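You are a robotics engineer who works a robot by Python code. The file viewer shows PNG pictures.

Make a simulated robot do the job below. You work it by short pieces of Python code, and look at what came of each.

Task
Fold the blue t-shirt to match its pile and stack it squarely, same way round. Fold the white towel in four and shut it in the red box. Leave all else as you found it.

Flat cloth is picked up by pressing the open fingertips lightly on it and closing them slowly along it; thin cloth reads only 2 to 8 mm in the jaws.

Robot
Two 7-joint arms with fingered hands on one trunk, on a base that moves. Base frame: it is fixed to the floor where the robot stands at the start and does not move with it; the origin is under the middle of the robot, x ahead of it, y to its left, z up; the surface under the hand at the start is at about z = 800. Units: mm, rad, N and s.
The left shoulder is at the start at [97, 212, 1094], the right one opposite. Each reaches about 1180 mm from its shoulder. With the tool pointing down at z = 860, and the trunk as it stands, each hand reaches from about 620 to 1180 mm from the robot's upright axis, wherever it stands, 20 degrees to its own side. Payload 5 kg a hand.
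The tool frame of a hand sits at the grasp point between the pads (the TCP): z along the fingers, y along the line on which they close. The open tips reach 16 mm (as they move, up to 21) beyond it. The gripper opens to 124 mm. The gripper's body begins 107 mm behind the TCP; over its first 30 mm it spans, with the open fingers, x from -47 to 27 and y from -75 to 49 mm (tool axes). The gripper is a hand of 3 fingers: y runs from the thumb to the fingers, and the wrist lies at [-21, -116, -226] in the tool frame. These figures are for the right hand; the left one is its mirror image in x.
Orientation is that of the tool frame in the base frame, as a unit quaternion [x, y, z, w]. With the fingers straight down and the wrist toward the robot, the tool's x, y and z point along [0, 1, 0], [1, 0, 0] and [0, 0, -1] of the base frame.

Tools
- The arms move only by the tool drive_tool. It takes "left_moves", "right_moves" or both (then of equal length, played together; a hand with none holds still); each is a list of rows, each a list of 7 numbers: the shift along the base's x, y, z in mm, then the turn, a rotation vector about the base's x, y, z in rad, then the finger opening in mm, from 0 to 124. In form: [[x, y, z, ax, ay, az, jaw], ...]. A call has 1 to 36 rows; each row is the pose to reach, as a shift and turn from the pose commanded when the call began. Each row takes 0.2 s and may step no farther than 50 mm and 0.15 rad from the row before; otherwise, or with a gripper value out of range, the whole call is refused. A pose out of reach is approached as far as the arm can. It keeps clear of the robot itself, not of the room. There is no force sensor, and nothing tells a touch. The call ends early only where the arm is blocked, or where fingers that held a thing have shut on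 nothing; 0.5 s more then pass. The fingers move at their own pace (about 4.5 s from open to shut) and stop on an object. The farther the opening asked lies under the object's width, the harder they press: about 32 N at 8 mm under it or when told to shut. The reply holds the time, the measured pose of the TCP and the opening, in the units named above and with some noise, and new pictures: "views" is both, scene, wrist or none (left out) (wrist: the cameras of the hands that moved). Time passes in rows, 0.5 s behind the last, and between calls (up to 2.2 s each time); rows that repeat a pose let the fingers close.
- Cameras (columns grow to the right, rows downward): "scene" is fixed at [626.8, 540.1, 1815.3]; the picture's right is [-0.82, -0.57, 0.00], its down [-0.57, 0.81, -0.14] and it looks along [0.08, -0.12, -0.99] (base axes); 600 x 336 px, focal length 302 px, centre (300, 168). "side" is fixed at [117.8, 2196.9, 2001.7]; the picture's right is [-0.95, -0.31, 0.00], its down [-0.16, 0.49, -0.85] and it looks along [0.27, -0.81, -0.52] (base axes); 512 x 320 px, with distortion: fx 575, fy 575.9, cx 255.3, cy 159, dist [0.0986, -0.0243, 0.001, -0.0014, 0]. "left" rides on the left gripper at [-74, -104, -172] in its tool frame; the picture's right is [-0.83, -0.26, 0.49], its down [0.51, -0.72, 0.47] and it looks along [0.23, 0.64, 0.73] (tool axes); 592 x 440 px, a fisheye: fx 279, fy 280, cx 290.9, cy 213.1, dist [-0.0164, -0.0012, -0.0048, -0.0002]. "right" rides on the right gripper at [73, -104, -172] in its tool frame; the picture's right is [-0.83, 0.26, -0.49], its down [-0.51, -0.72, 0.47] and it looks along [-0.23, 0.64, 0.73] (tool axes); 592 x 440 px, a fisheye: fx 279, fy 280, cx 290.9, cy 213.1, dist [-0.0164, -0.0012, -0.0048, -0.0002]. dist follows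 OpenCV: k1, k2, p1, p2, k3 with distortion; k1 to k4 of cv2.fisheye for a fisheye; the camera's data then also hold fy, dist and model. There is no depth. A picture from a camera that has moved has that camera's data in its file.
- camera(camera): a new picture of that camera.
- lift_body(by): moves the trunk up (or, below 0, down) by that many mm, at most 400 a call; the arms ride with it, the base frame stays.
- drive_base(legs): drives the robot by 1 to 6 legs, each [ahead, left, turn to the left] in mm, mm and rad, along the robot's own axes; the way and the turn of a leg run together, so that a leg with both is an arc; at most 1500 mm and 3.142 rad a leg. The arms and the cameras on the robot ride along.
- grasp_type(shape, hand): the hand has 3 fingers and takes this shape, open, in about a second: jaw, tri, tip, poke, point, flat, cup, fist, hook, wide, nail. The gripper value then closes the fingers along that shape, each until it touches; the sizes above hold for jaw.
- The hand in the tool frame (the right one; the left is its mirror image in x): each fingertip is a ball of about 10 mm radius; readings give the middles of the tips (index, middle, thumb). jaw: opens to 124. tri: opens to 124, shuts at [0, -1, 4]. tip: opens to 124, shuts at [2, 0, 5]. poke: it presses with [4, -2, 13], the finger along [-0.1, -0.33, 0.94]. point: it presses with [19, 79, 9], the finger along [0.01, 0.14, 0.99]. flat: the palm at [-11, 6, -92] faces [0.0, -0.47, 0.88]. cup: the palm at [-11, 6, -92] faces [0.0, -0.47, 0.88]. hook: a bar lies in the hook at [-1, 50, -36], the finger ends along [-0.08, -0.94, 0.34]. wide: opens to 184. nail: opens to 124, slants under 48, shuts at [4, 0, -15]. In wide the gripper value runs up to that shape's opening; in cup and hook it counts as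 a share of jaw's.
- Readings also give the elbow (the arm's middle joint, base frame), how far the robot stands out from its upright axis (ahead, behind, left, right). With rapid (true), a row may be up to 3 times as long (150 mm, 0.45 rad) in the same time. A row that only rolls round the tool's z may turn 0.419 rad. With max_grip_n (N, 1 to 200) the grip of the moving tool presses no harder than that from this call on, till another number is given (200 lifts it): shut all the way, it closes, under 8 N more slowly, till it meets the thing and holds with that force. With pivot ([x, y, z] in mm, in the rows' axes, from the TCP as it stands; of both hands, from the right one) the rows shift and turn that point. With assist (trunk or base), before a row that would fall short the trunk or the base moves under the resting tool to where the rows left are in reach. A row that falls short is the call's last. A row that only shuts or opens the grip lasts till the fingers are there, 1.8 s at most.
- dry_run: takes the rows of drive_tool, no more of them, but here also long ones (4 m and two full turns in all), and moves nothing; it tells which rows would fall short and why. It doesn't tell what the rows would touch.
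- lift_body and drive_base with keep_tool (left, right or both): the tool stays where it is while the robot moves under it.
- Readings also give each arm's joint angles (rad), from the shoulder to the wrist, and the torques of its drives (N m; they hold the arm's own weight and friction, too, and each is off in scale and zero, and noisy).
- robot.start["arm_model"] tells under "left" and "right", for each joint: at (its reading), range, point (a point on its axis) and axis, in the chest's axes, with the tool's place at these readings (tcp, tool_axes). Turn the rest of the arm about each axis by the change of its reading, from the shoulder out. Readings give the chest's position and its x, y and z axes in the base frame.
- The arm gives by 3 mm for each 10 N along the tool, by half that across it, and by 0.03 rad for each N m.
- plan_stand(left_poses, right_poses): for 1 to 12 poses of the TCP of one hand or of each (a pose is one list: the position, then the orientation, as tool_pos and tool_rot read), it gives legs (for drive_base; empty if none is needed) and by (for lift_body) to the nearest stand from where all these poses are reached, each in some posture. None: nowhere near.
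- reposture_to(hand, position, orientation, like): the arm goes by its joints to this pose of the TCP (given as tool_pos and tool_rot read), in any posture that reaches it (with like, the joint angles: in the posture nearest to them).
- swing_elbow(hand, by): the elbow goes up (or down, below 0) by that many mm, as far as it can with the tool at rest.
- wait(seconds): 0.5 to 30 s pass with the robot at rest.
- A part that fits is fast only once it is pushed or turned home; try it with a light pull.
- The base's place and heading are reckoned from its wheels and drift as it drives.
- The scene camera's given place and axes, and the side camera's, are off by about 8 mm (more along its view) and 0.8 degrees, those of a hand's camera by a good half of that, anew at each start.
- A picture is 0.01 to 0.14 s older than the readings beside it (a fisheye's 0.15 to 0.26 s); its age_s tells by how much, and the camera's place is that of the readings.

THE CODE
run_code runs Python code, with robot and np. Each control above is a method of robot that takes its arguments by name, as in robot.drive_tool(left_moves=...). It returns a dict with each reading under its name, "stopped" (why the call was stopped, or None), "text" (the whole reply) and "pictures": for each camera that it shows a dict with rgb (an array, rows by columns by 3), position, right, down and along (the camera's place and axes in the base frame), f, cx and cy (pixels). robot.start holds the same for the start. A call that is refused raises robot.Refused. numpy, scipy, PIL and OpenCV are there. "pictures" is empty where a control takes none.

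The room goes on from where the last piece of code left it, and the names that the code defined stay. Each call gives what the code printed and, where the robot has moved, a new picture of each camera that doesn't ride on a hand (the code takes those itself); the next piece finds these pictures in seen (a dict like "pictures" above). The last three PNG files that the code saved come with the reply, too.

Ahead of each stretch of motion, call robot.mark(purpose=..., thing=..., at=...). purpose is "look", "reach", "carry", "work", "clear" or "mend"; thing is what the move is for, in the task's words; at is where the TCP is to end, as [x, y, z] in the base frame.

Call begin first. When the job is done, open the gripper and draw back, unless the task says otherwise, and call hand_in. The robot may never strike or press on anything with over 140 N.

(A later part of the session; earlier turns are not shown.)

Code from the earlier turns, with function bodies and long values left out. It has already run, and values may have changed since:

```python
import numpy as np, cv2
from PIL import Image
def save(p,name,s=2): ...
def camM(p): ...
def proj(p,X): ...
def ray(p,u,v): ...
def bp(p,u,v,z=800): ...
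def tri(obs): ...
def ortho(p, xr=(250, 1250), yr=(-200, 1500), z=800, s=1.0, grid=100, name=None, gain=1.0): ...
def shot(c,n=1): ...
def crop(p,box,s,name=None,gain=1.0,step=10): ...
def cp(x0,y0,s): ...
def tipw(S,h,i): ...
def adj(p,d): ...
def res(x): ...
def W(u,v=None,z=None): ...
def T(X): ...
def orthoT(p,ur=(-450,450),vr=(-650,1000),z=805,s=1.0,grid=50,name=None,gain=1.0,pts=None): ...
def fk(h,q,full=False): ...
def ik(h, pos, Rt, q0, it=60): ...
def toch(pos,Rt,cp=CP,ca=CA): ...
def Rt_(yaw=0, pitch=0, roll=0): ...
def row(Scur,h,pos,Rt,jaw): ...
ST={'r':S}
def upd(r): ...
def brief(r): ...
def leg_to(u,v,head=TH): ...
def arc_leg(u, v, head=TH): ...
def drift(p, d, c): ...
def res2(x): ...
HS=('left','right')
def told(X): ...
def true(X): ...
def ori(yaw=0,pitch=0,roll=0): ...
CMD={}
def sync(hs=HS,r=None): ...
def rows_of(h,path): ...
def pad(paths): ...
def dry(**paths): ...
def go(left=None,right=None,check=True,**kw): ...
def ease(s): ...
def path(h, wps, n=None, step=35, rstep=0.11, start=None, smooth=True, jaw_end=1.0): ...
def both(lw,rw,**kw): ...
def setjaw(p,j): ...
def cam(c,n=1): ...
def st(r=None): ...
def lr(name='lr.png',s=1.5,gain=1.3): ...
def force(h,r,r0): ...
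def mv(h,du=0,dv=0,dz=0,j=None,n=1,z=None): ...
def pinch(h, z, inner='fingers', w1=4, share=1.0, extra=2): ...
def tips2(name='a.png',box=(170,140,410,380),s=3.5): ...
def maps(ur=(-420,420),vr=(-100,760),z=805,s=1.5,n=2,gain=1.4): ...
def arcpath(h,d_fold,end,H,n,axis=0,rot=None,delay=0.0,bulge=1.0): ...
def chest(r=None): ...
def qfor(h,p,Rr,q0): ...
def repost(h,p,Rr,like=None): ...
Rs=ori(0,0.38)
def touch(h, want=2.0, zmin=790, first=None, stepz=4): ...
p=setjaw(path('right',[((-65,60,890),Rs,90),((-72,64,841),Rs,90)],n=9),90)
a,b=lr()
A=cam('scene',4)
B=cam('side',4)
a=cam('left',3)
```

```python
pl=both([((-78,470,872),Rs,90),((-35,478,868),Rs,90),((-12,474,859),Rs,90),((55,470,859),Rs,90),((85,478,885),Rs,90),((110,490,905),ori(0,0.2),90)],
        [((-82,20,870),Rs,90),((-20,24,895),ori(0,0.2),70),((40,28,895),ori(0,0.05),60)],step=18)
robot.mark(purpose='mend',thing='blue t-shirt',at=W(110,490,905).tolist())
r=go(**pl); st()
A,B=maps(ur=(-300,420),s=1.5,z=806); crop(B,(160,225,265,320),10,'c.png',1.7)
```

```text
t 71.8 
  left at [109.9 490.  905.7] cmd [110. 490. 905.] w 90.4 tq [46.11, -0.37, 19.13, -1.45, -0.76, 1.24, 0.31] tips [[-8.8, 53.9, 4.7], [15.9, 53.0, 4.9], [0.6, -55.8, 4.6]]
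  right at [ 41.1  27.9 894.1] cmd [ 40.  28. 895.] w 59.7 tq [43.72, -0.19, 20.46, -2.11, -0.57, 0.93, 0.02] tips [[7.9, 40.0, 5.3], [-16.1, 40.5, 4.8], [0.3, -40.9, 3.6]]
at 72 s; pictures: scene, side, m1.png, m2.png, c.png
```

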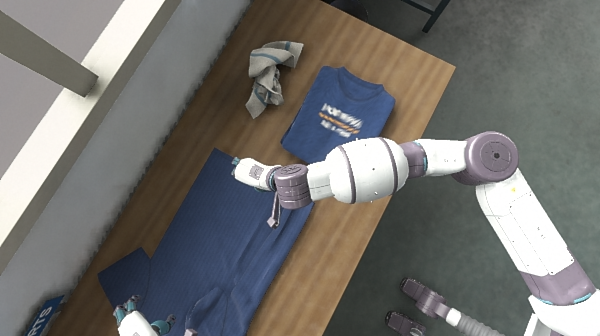

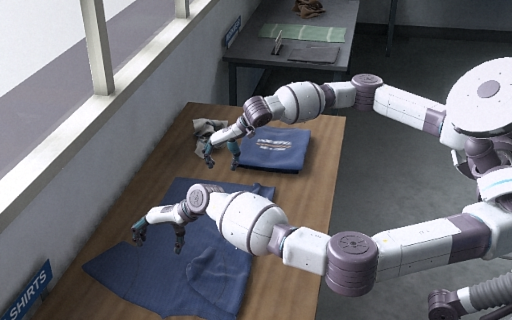

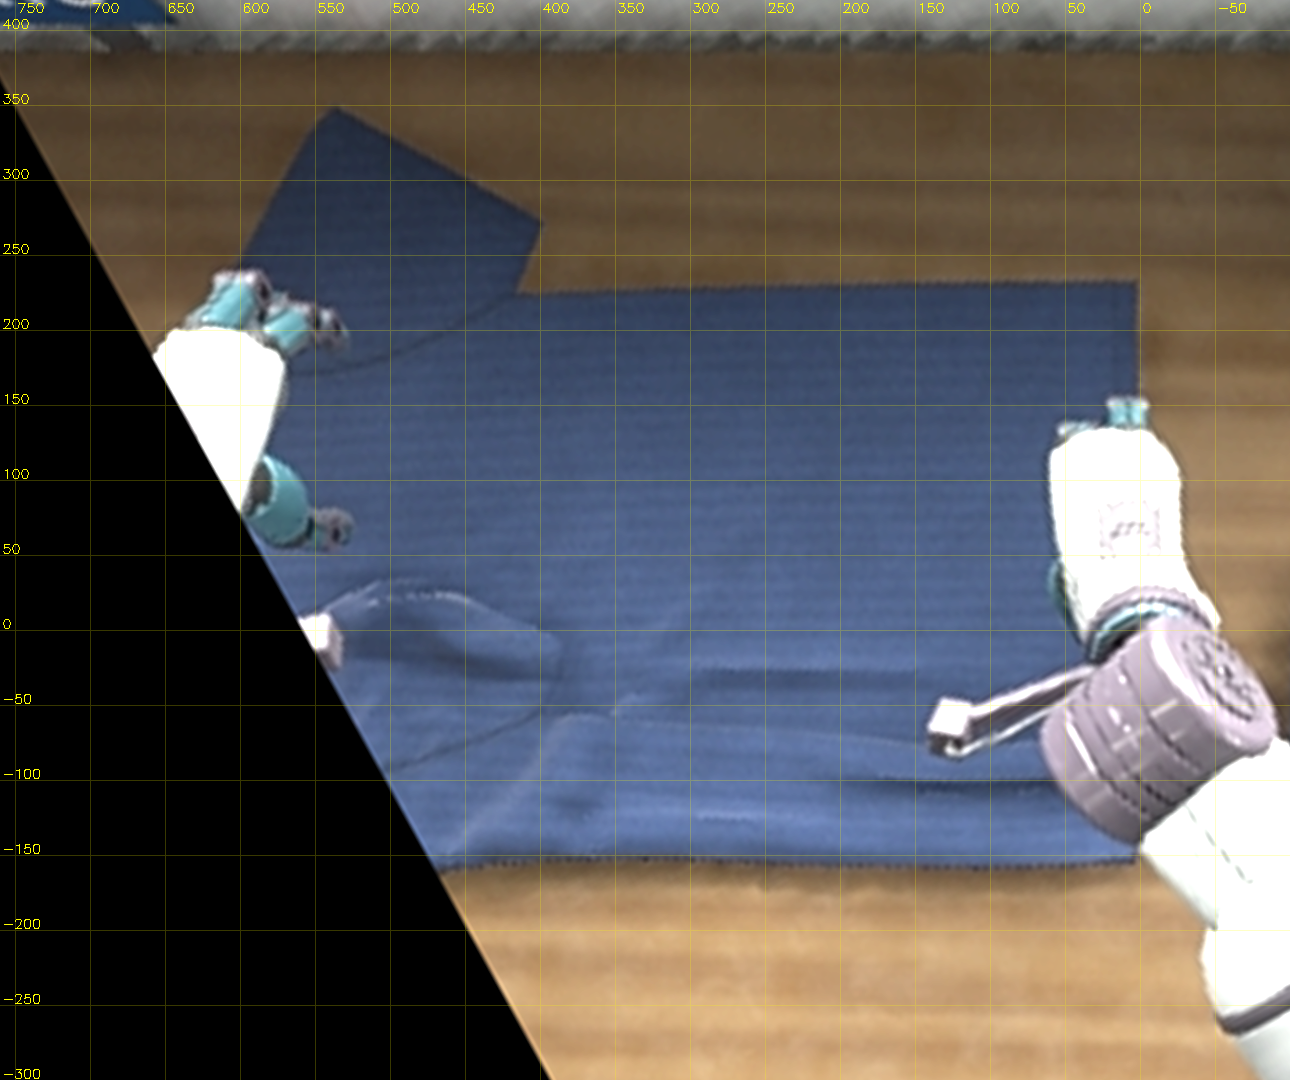

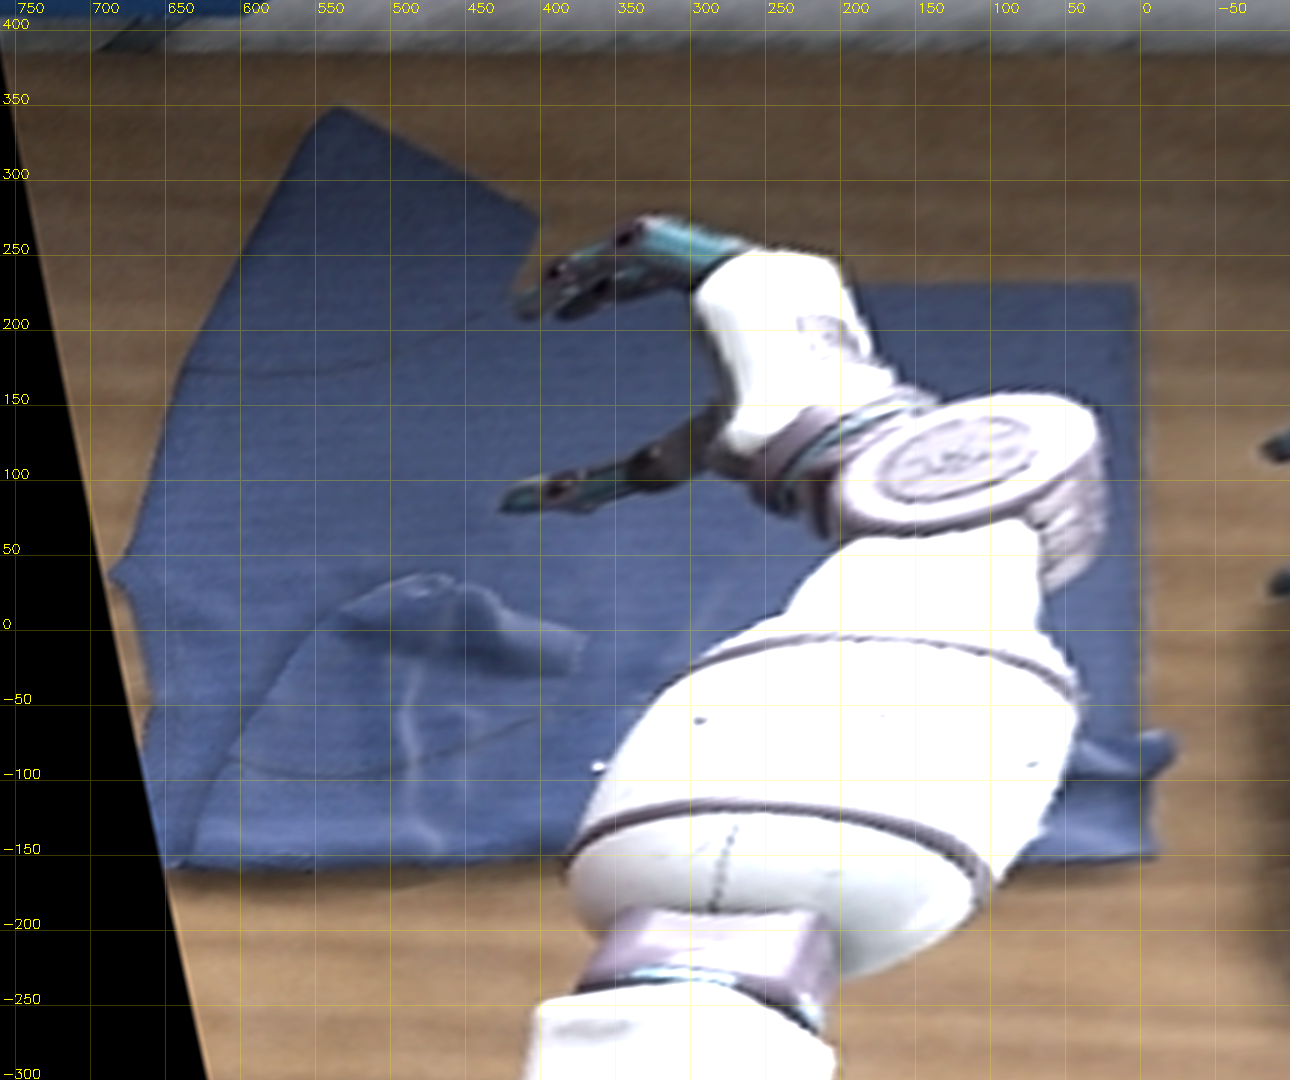

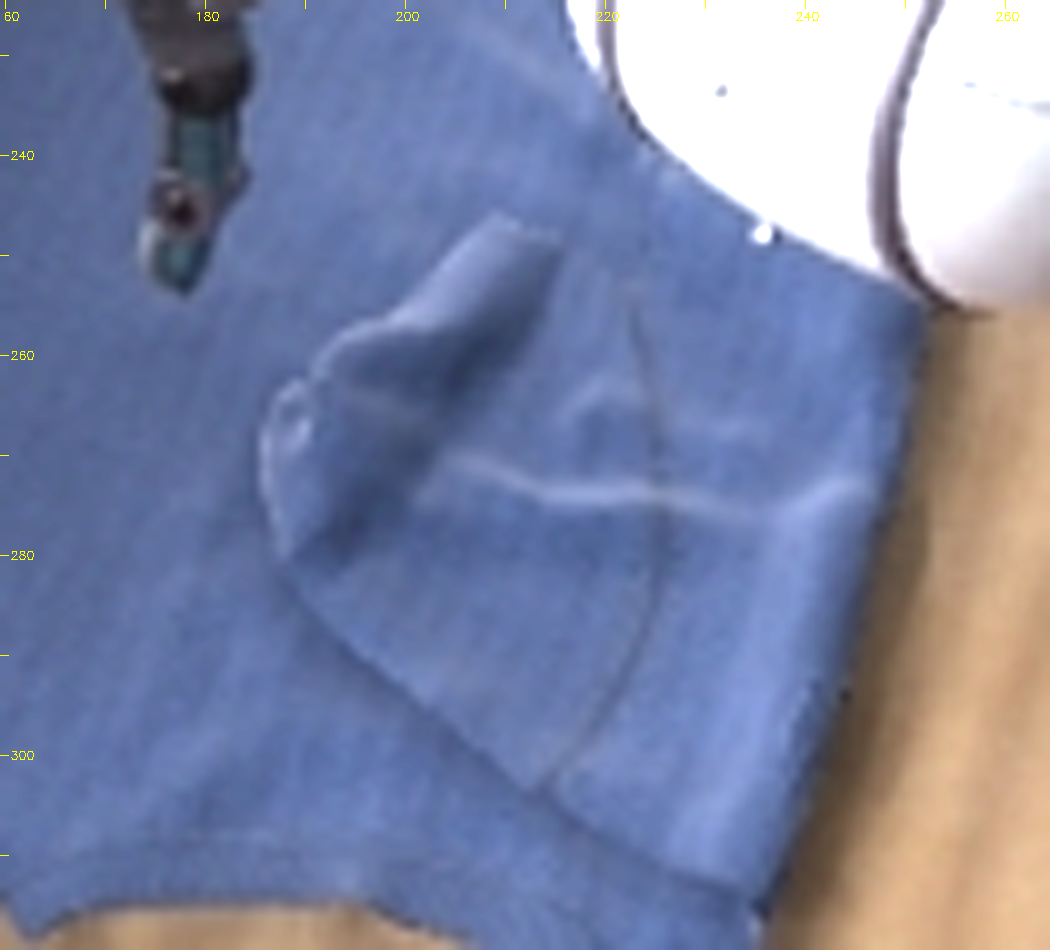

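```python
def base(u,v,head=None,**kw):
    a=ST['r']['robot x, y, heading'][2] if head is None else head
    r=upd(robot.drive_base(legs=[arc_leg(u,v,a)],**kw)); sync()
    print('base',T(np.r_[r['robot x, y, heading'][:2],0]).round(0),r['robot x, y, heading'][2],r['stopped']); return r
robot.mark(purpose='reach',thing='blue t-shirt',at=W(297,499,820).tolist())
r=base(-772,232); st()
a=cam('left',2);b=cam('right',2);A=cam('scene',2)
i1=orthoT(a,(150,400),(330,620),z=805,s=2.5,gain=1.7);i2=orthoT(b,(150,400),(-80,420),z=805,s=2.5,gain=1.7)
Image.fromarray(np.hstack([i1,i2])).save('a.png'); lr()
for h in HS:
    print(h,[proj(A,true(tipw(r,h,i))).round(1).tolist() for i in range(3)])
```

```text
base [-771.  231.    0.] 0.146 None
t 73.9 
  left at [275.2 498.6 906.6] cmd [275.2 498.6 906.6] w 90.4 tq [45.65, -0.55, 18.38, -0.72, -0.79, 1.16, 0.4] tips [[-8.8, 53.9, 4.7], [15.9, 53.0, 4.9], [0.6, -55.8, 4.6]]
  right at [204.3  36.4 895.5] cmd [204.3  36.4 895.5] w 59.7 tq [43.69, -0.6, 20.02, -1.64, -0.74, 0.85, 0.1] tips [[7.9, 40.0, 5.3], [-16.1, 40.5, 4.8], [0.3, -40.9, 3.6]]
left [[87.4, 269.5], [82.8, 277.4], [121.1, 289.7]]
right [[195.8, 151.0], [199.7, 144.3], [219.8, 161.5]]
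at 74 s; pictures: scene, side, a.png, lr.png
```

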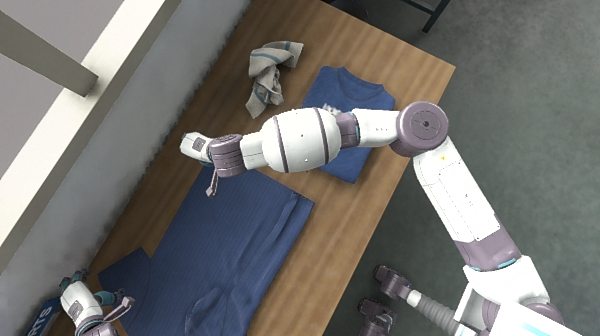

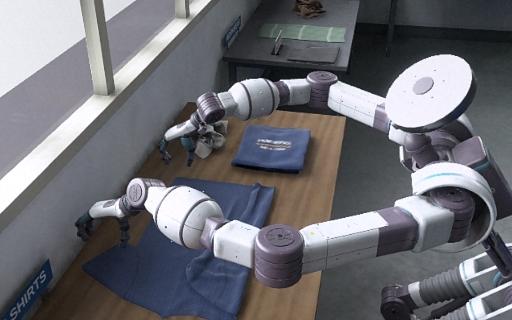

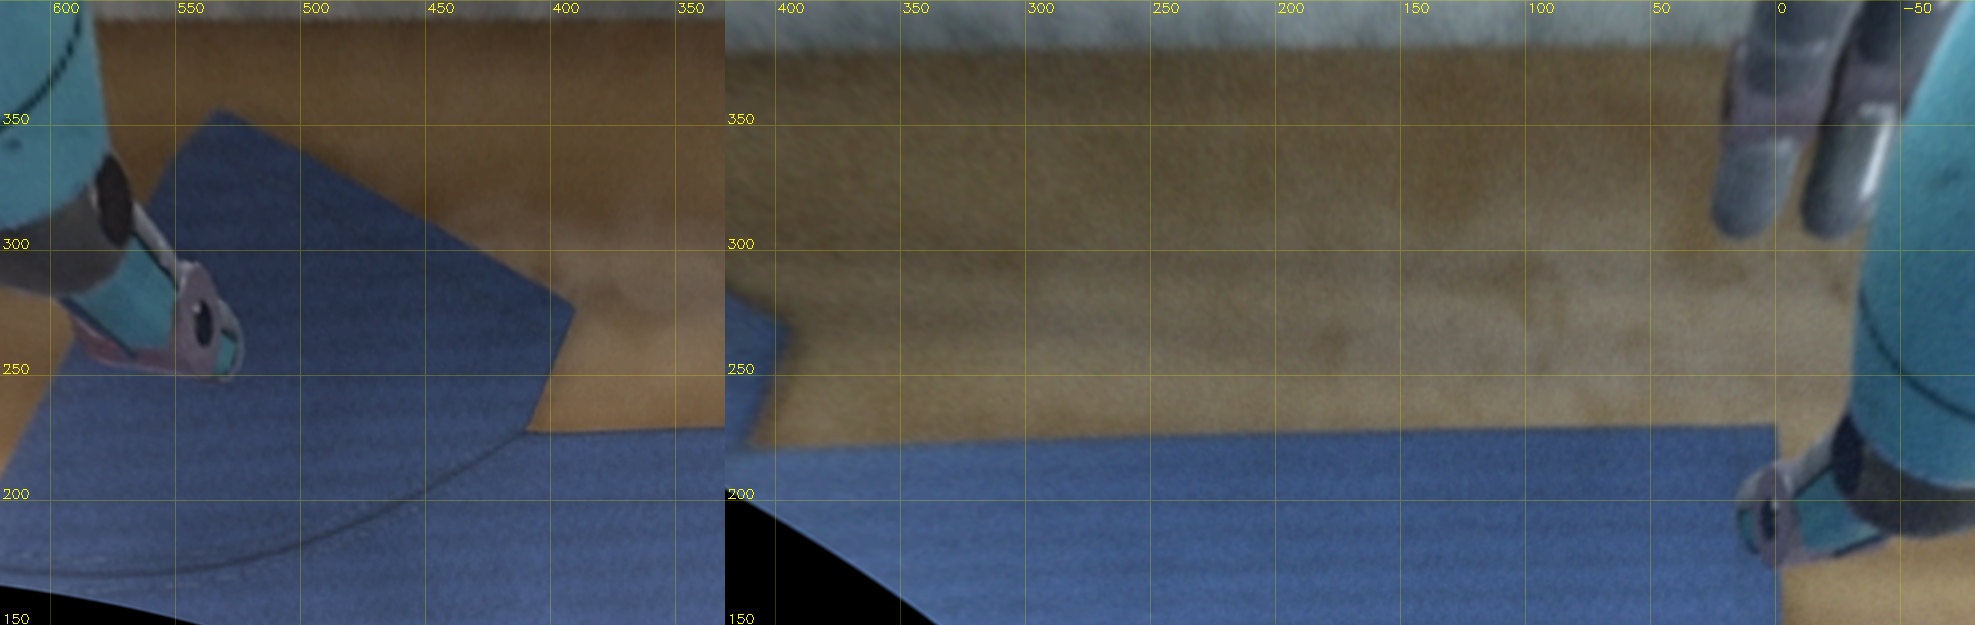

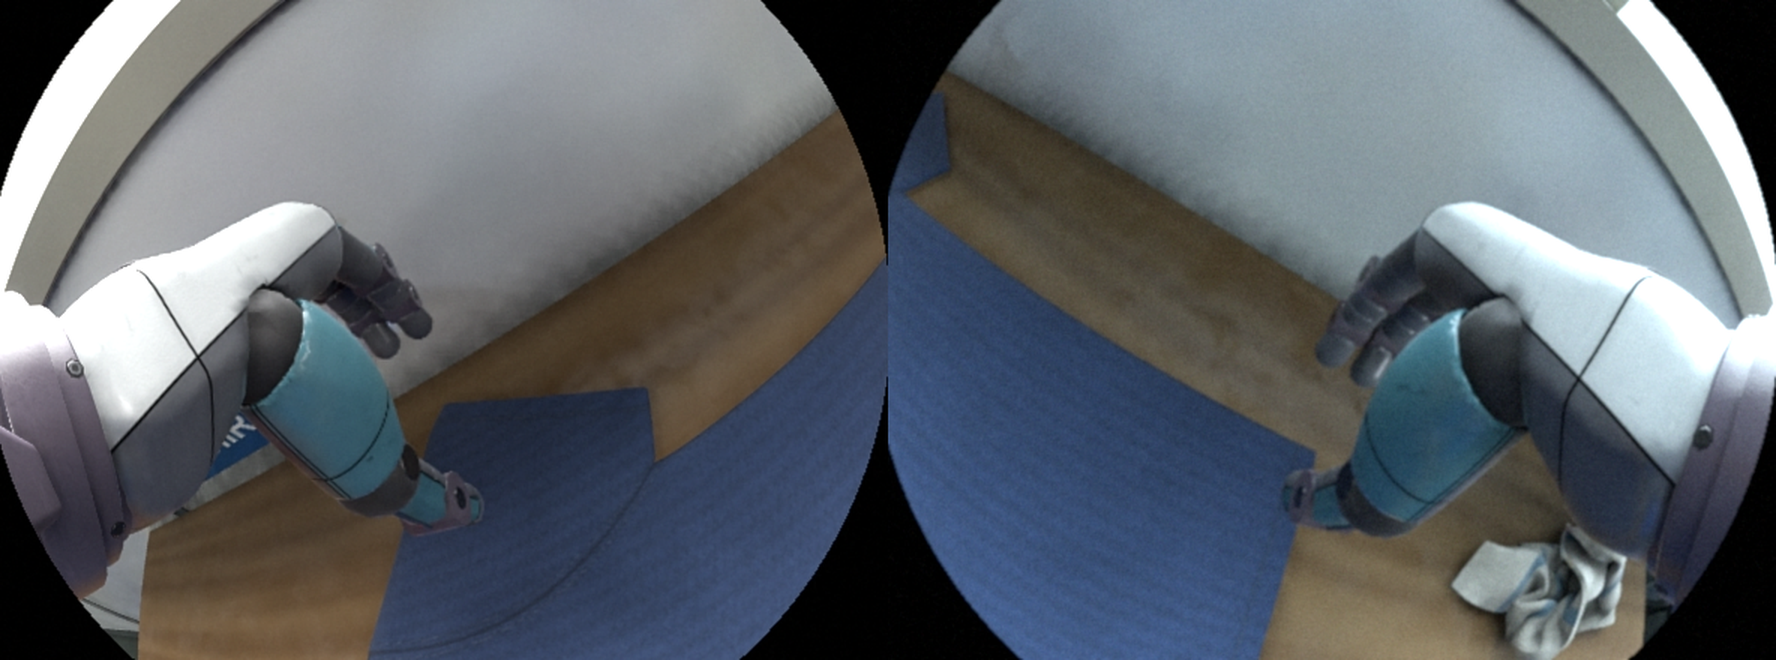

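```python
RL=ori(-0.52,-0.04); RR=ori(0,-0.04)
pl=both([((292,492,865),ori(-0.4,0.02),54),((298,490,838),RL,54),((298,490,820),RL,54)],[((207,26,850),RR,46),((207,26,811.5),RR,46)],n=11)
pl={'left':setjaw(pl['left'],54),'right':setjaw(pl['right'],46)}
r=go(**pl); st()
for h in HS: print(h,[T(true(tipw(r,h,i))).round(1).tolist() for i in range(3)])
a,b=tips2()
```

```text
t 76.5 
  left at [298.3 488.7 825.4] cmd [298. 490. 820.] w 53.6 tq [42.94, 2.2, 7.82, -0.05, -0.35, 0.17, 0.0] tips [[-9.1, 35.8, 5.3], [16.4, 36.2, 4.9], [0.1, -37.6, 3.8]]
  right at [206.3  25.9 813.2] cmd [207.   26.  811.5] w 47.9 tq [43.66, 0.61, 18.45, -0.68, -0.37, 0.61, 0.05] tips [[7.9, 32.9, 5.7], [-15.3, 32.4, 5.0], [0.1, -33.7, 3.4]]
left [[324.7, 463.1, 819.1], [337.7, 485.0, 819.4], [265.6, 507.5, 822.7]]
right [[238.9, 33.7, 806.3], [238.4, 10.5, 807.0], [172.5, 26.0, 811.1]]
at 77 s; pictures: scene, side, a.png
```

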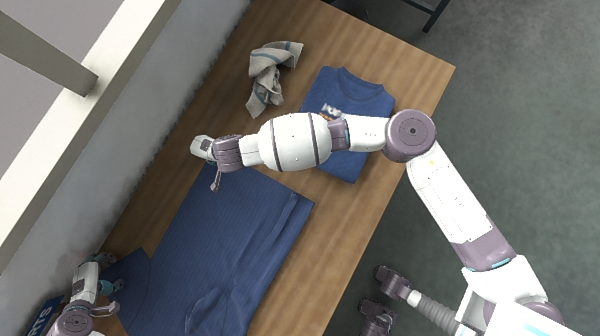

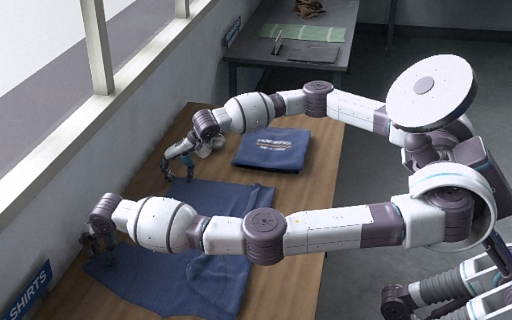

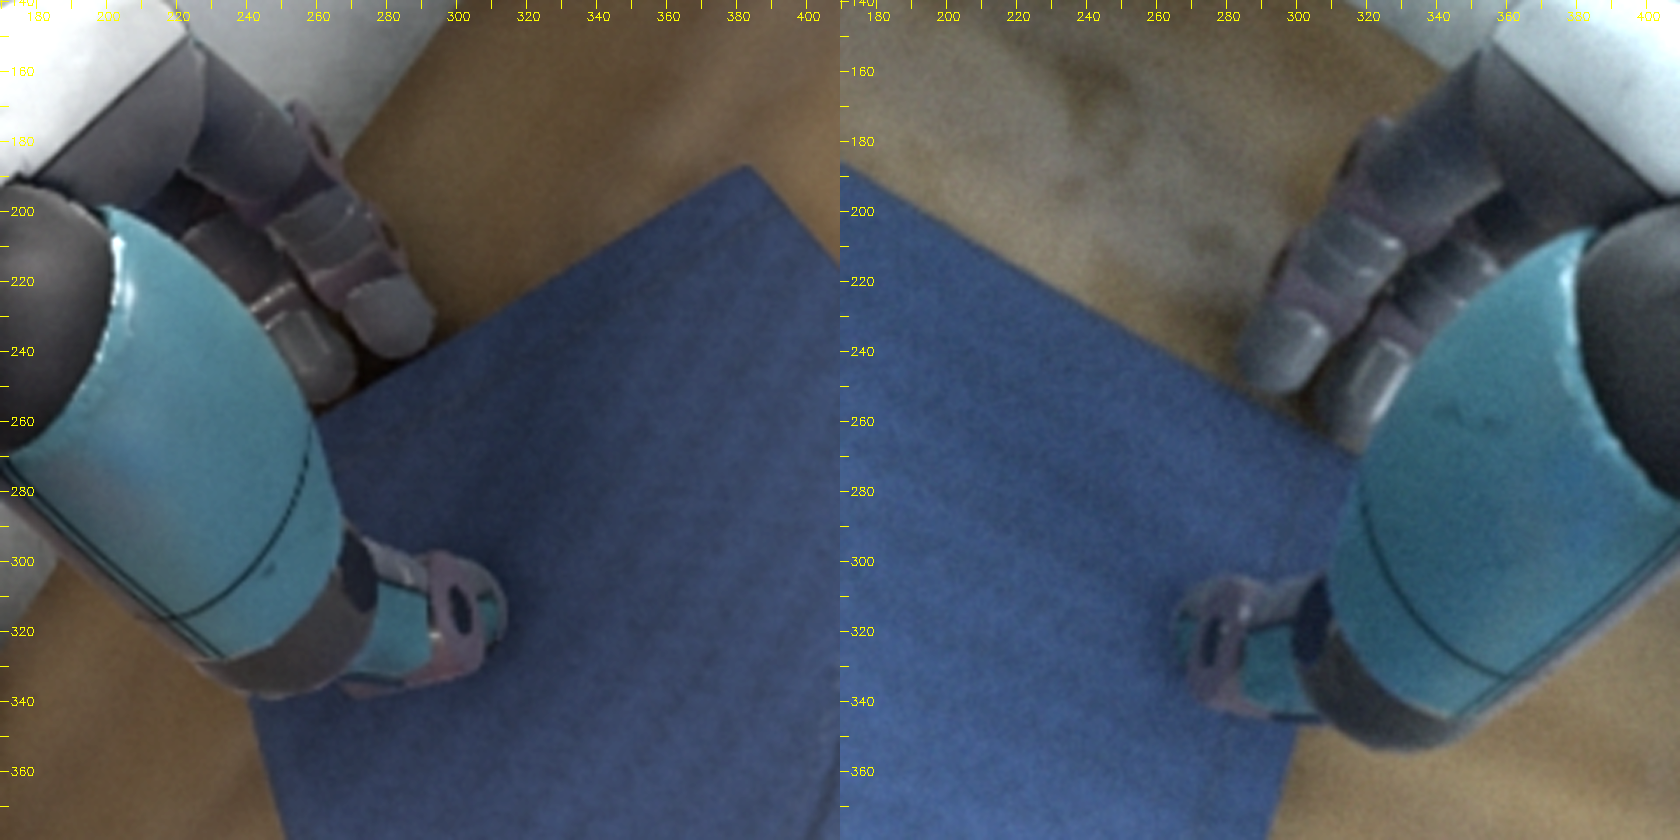

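```python
r=go(left=pinch('left',821.5,'thumb',share=0.7),right=pinch('right',810.3,'thumb',share=0.7),check=False); st()
a,b=tips2()
```

```text
t 79.6 
  left at [282.8 498.9 823.5] cmd [282.8 498.7 821.5] w 3.8 tq [45.82, 1.49, 9.76, -0.47, -0.3, 0.37, 0.13] tips [[-7.6, 7.7, 2.7], [14.3, 8.9, 3.0], [0.2, -1.6, 0.6]]
  right at [192.4  25.7 811.9] cmd [192.3  26.  810.3] w 3.0 tq [41.14, 0.89, 17.35, -1.64, -0.56, 0.25, -0.09] tips [[11.3, 7.4, 3.2], [-15.7, 7.2, 2.5], [1.5, -1.5, -1.3]]
at 80 s; pictures: scene, side, a.png
```

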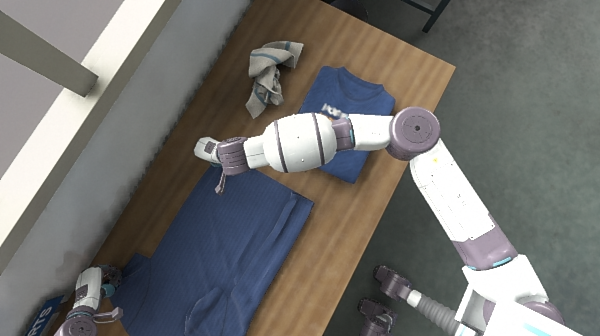

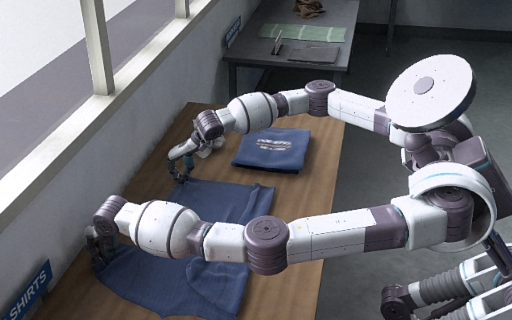

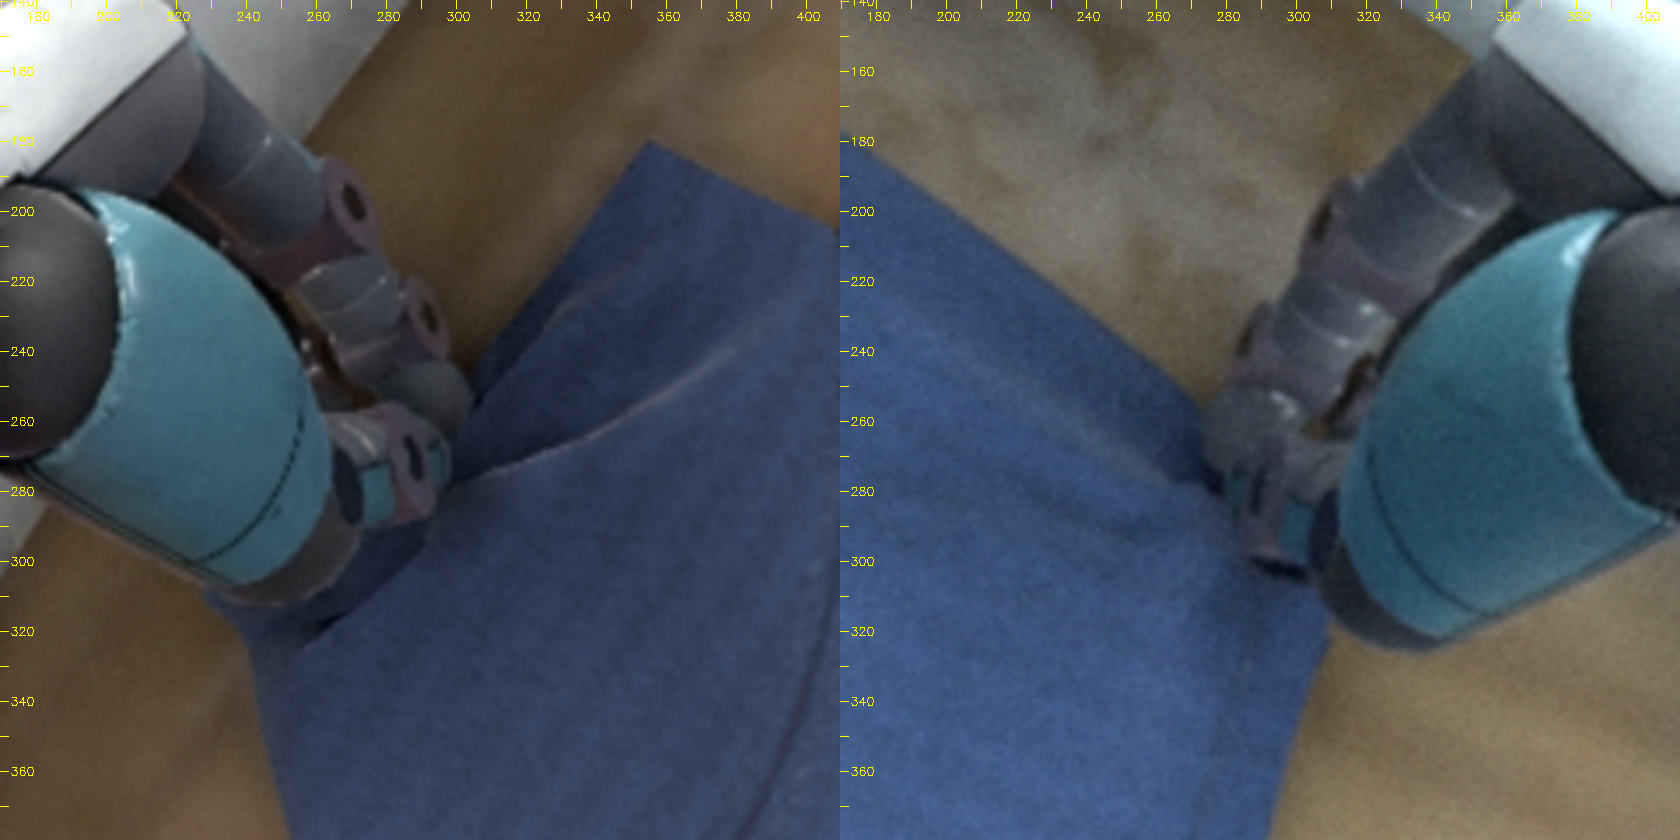

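```python
robot.mark(purpose='work',thing='blue t-shirt',at=W(-45,495,850).tolist())
r=go(left=mv('left',du=-6,dz=26,n=3),right=mv('right',du=-5,dz=24,n=3),check=False); st()
a,b=tips2()
```

```text
STOPPED stopped in row 3 (right hand): the held thing left the tool; the commanded pose is now the measured one
t: 82.4
left_tool_pos: [974.4, 1045.1, 846.9]
left_tool_rot: [0.832, 0.554, -0.012, -0.017]
left_gripper_width: 2.3
left_shape: jaw
left_fingertips: [[-5.3, 8.6, 3.0], [14.8, 7.0, 3.4], [1.1, -3.1, -0.4]]
left_joint angles: [2.128, 0.463, -1.443, 0.721, 1.651, -1.014, -0.34]
left_joint torques: [49.98, 1.77, 13.21, 0.53, 0.32, 0.8, 0.09]
left_elbow: [442.0, 1118.0, 1072.0]
right_tool_pos: [942.4, 564.8, 833.7]
right_tool_rot: [0.663, 0.748, -0.016, -0.013]
right_gripper_width: 0.0
right_shape: jaw
right_fingertips: [[10.0, 0.7, 2.1], [-16.8, 8.8, 5.2], [-4.5, 3.9, -2.5]]
right_joint angles: [2
t 82.4 stopped in row 3 (right hand): the held thing left the tool; the commanded pose is now the measured one
  left at [277.5 499.3 846.9] cmd [277.5 499.3 846.9] w 2.3 tq [49.98, 1.77, 13.21, 0.53, 0.32, 0.8, 0.09] tips [[-5.3, 8.6, 3.0], [14.8, 7.0, 3.4], [1.1, -3.1, -0.4]]
  right at [187.5  26.4 833.7] cmd [187.5  26.4 833.7] w 0.0 tq [43.66, 0.09, 20.03, -1.14, -0.6, 0.66, 0.06] tips [[10.0, 0.7, 2.1], [-16.8, 8.8, 5.2], [-4.5, 3.9, -2.5]]
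at 82 s; pictures: scene, side, a.png
```

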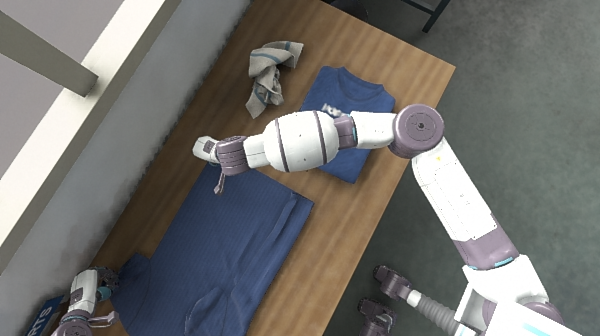

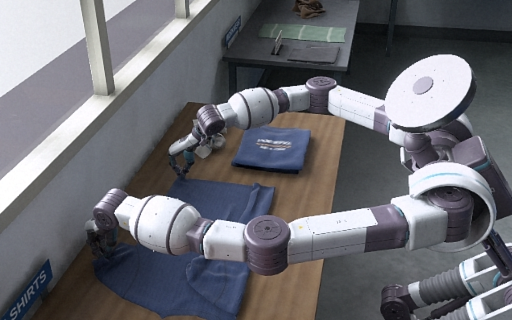

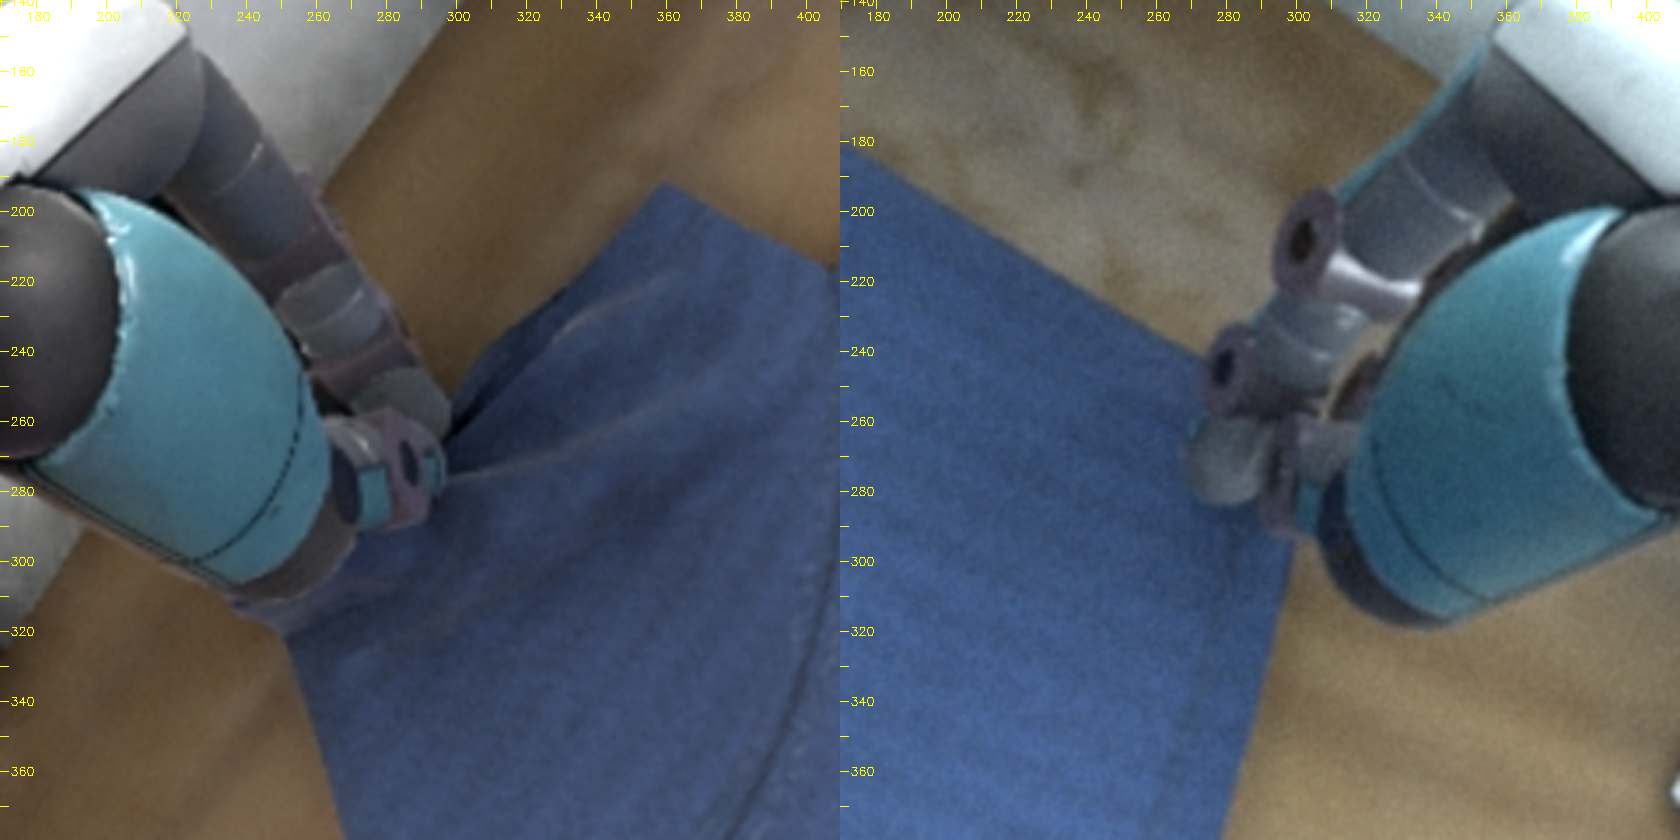

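```python
CMD['left']=(CMD['left'][0],CMD['left'][1],0)
b=cam('right',2)
orthoT(b,(120,300),(-60,200),z=801,s=5,gain=1.9,grid=20,name='a.png')
print(T(bp(b,*cp(170-240,140,3.5)(840,143),801)),T(bp(b,*cp(170-240,140,3.5)(1203,358),801)),T(bp(b,*cp(170-240,140,3.5)(1297,545),801)),T(bp(b,*cp(170-240,140,3.5)(1222,838),801)))
```

```text
[226.34337223 150.95190427 801.        ] [226.92570742  42.87903241 801.        ] [191.93264122   2.16531327 801.        ] [115.45974635  -2.10158927 801.        ]
at 82 s; pictures: a.png
```

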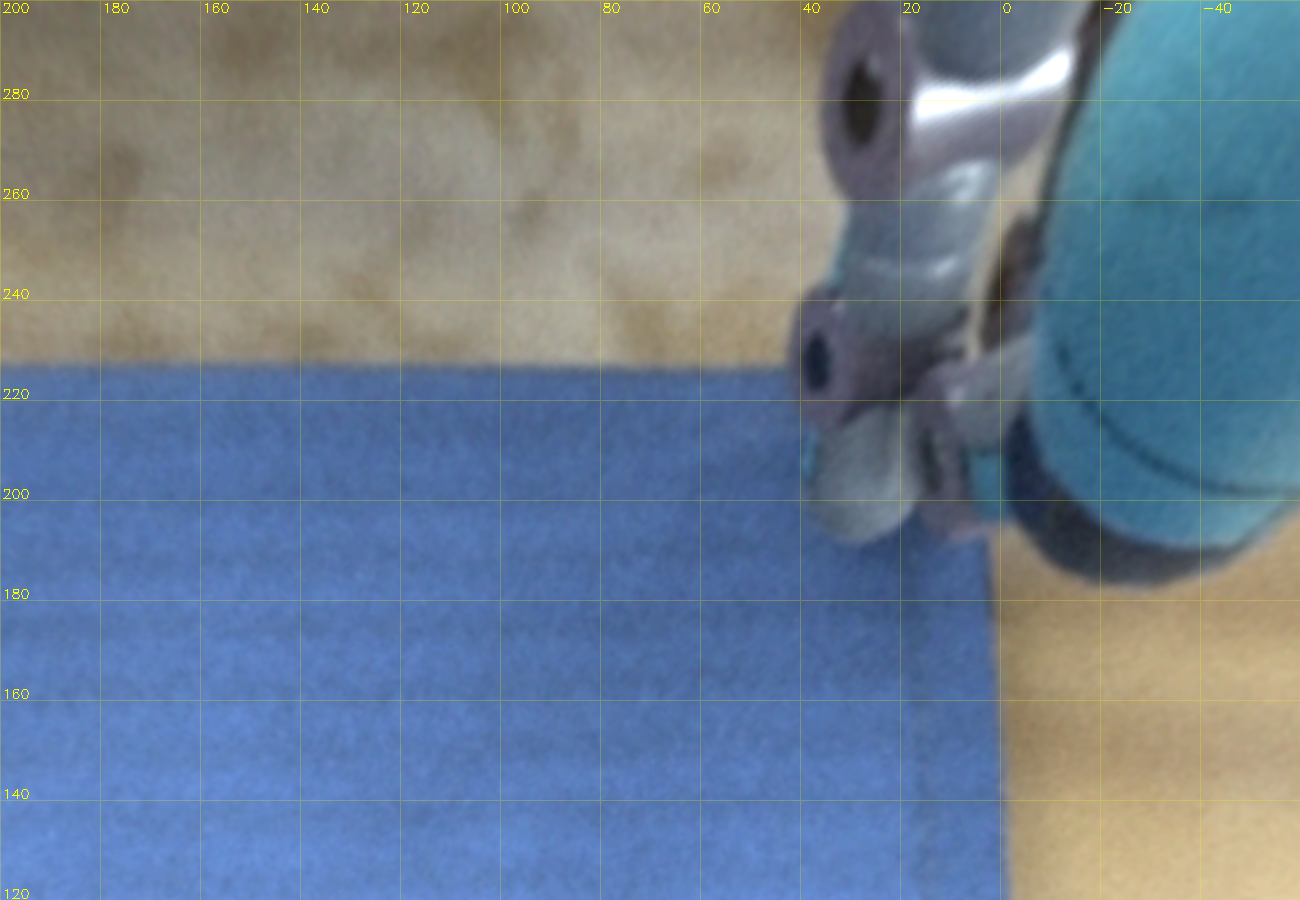

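```python
RR=ori(0,0.04)
robot.mark(purpose='mend',thing='blue t-shirt',at=W(193,30,812).tolist())
p=setjaw(path('right',[((193,30,830),RR,41)],n=6),41)+[(np.array([193,30,z],float),RR,41) for z in (822,815,810.5)]
r=go(right=p); st(); print([T(true(tipw(r,'right',i))).round(1).tolist() for i in range(3)])
b=cam('right');i1=crop(b,(190,170,400,380),4,gain=1.7)
r=go(right=pinch('right',CMD['right'][0][2],'thumb',share=0.5),check=False); st()
b=cam('right');i2=crop(b,(190,170,400,380),4,gain=1.7); Image.fromarray(np.hstack([i1,i2])).save('a.png')
```

```text
t 84.5 
  left at [276.7 499.6 848. ] cmd [277.5 499.3 846.9] w 2.3 tq [49.15, 1.49, 12.72, 1.06, 0.25, 0.99, 0.24] tips [[-5.3, 8.6, 3.0], [14.8, 7.0, 3.4], [1.1, -3.1, -0.4]]
  right at [192.7  30.1 814.8] cmd [193.   30.  810.5] w 39.1 tq [38.19, 0.55, 16.91, -1.23, -0.36, 0.49, -0.04] tips [[8.0, 29.9, 5.1], [-14.6, 30.5, 4.8], [-1.5, -30.8, 3.6]]
[[222.8, 38.1, 810.8], [223.3, 15.5, 811.2], [162.1, 28.7, 810.0]]
t 86.8 
  left at [277.2 499.6 847.1] cmd [277.5 499.3 846.9] w 2.3 tq [51.67, 1.14, 13.71, 1.2, 0.47, 0.81, 0.11] tips [[-5.3, 8.6, 3.0], [14.8, 7.0, 3.4], [1.1, -3.1, -0.4]]
  right at [183.2  31.2 812.2] cmd [183.8  30.  810.5] w 6.5 tq [39.74, 1.82, 17.99, -1.43, -0.56, 0.06, -0.13] tips [[2.8, 11.7, 3.6], [-15.8, 7.1, 1.0], [-1.6, -3.4, 0.2]]
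at 87 s; pictures: scene, side, a.png
```

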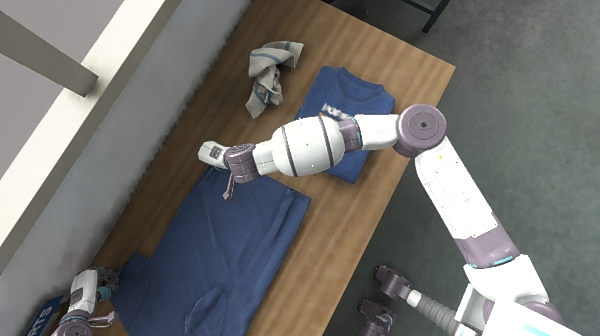

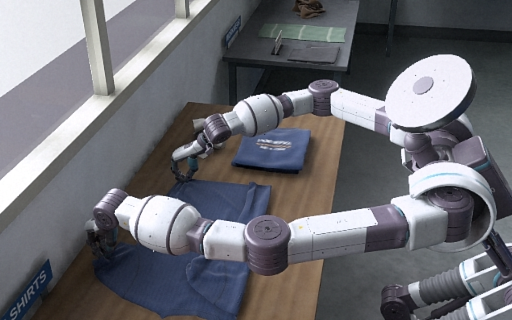

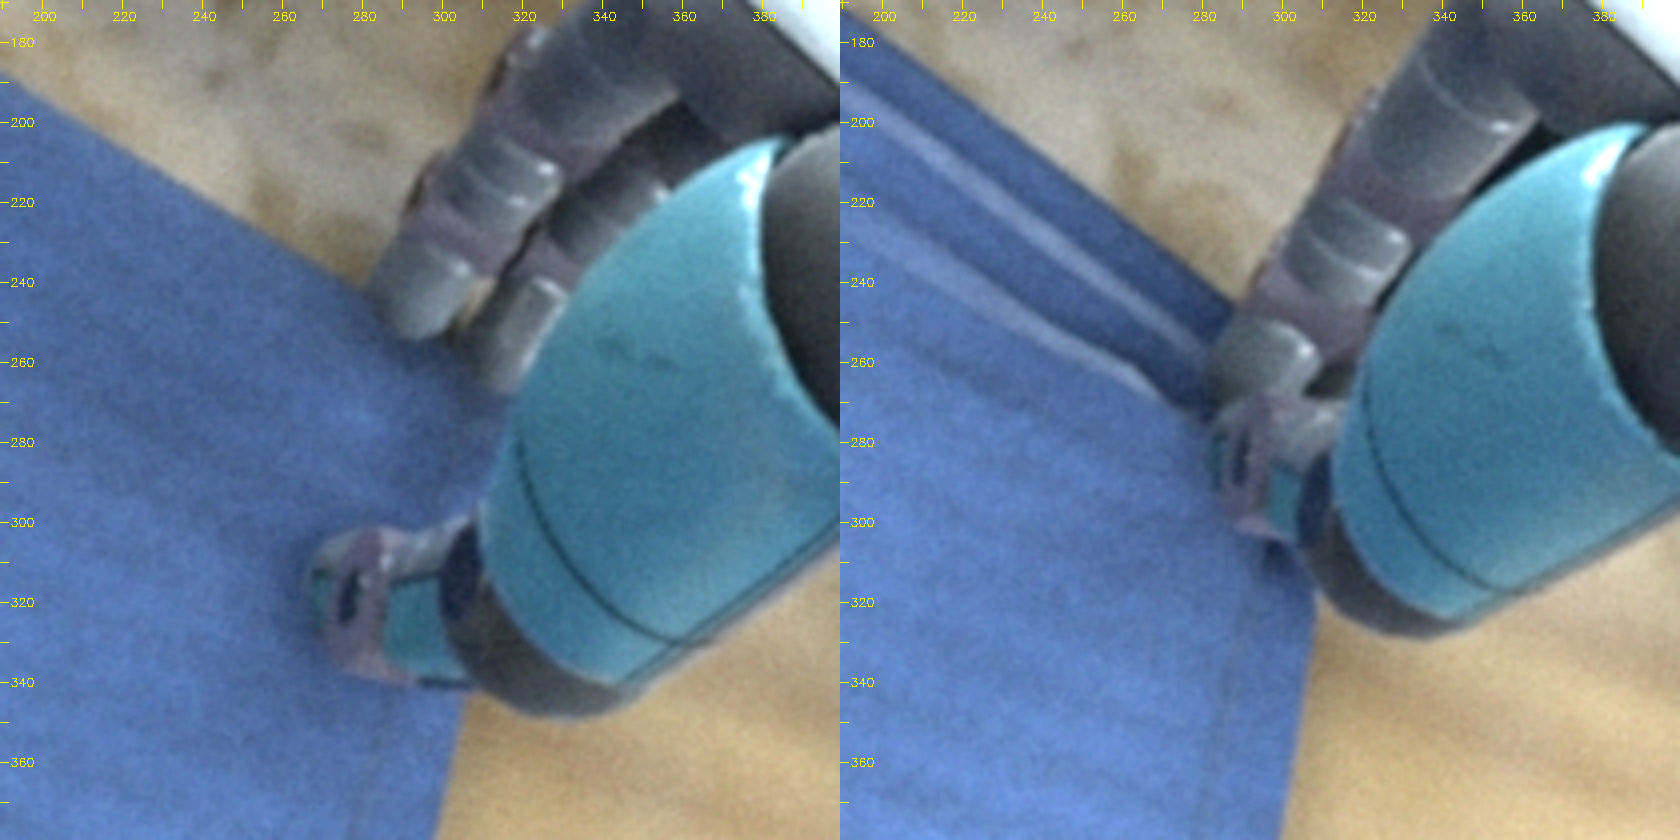

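```python
robot.mark(purpose='work',thing='blue t-shirt',at=W(-30,500,850).tolist())
pl=both([((235,502,900),ori(-0.4,0.0),0)],[((176,29,836),RR,0)],n=5)
r=go(**pl); st()
A,B=maps(ur=(-300,420),s=1.5,z=806); a,b=lr(gain=1.6)
```

```text
t 88.6 
  left at [235.1 502.  900. ] cmd [235. 502. 900.] w 2.3 tq [46.89, -0.13, 19.1, -0.51, 0.0, 1.03, 0.05] tips [[-5.3, 8.6, 3.0], [14.8, 7.0, 3.4], [1.1, -3.1, -0.4]]
  right at [176.1  29.3 836.2] cmd [176.  29. 836.] w 6.5 tq [42.58, 0.33, 20.36, -1.66, -0.66, 0.67, 0.01] tips [[3.6, 12.1, 3.9], [-15.8, 7.1, 1.0], [-1.6, -3.4, 0.2]]
at 89 s; pictures: scene, side, m1.png, m2.png, lr.png
```

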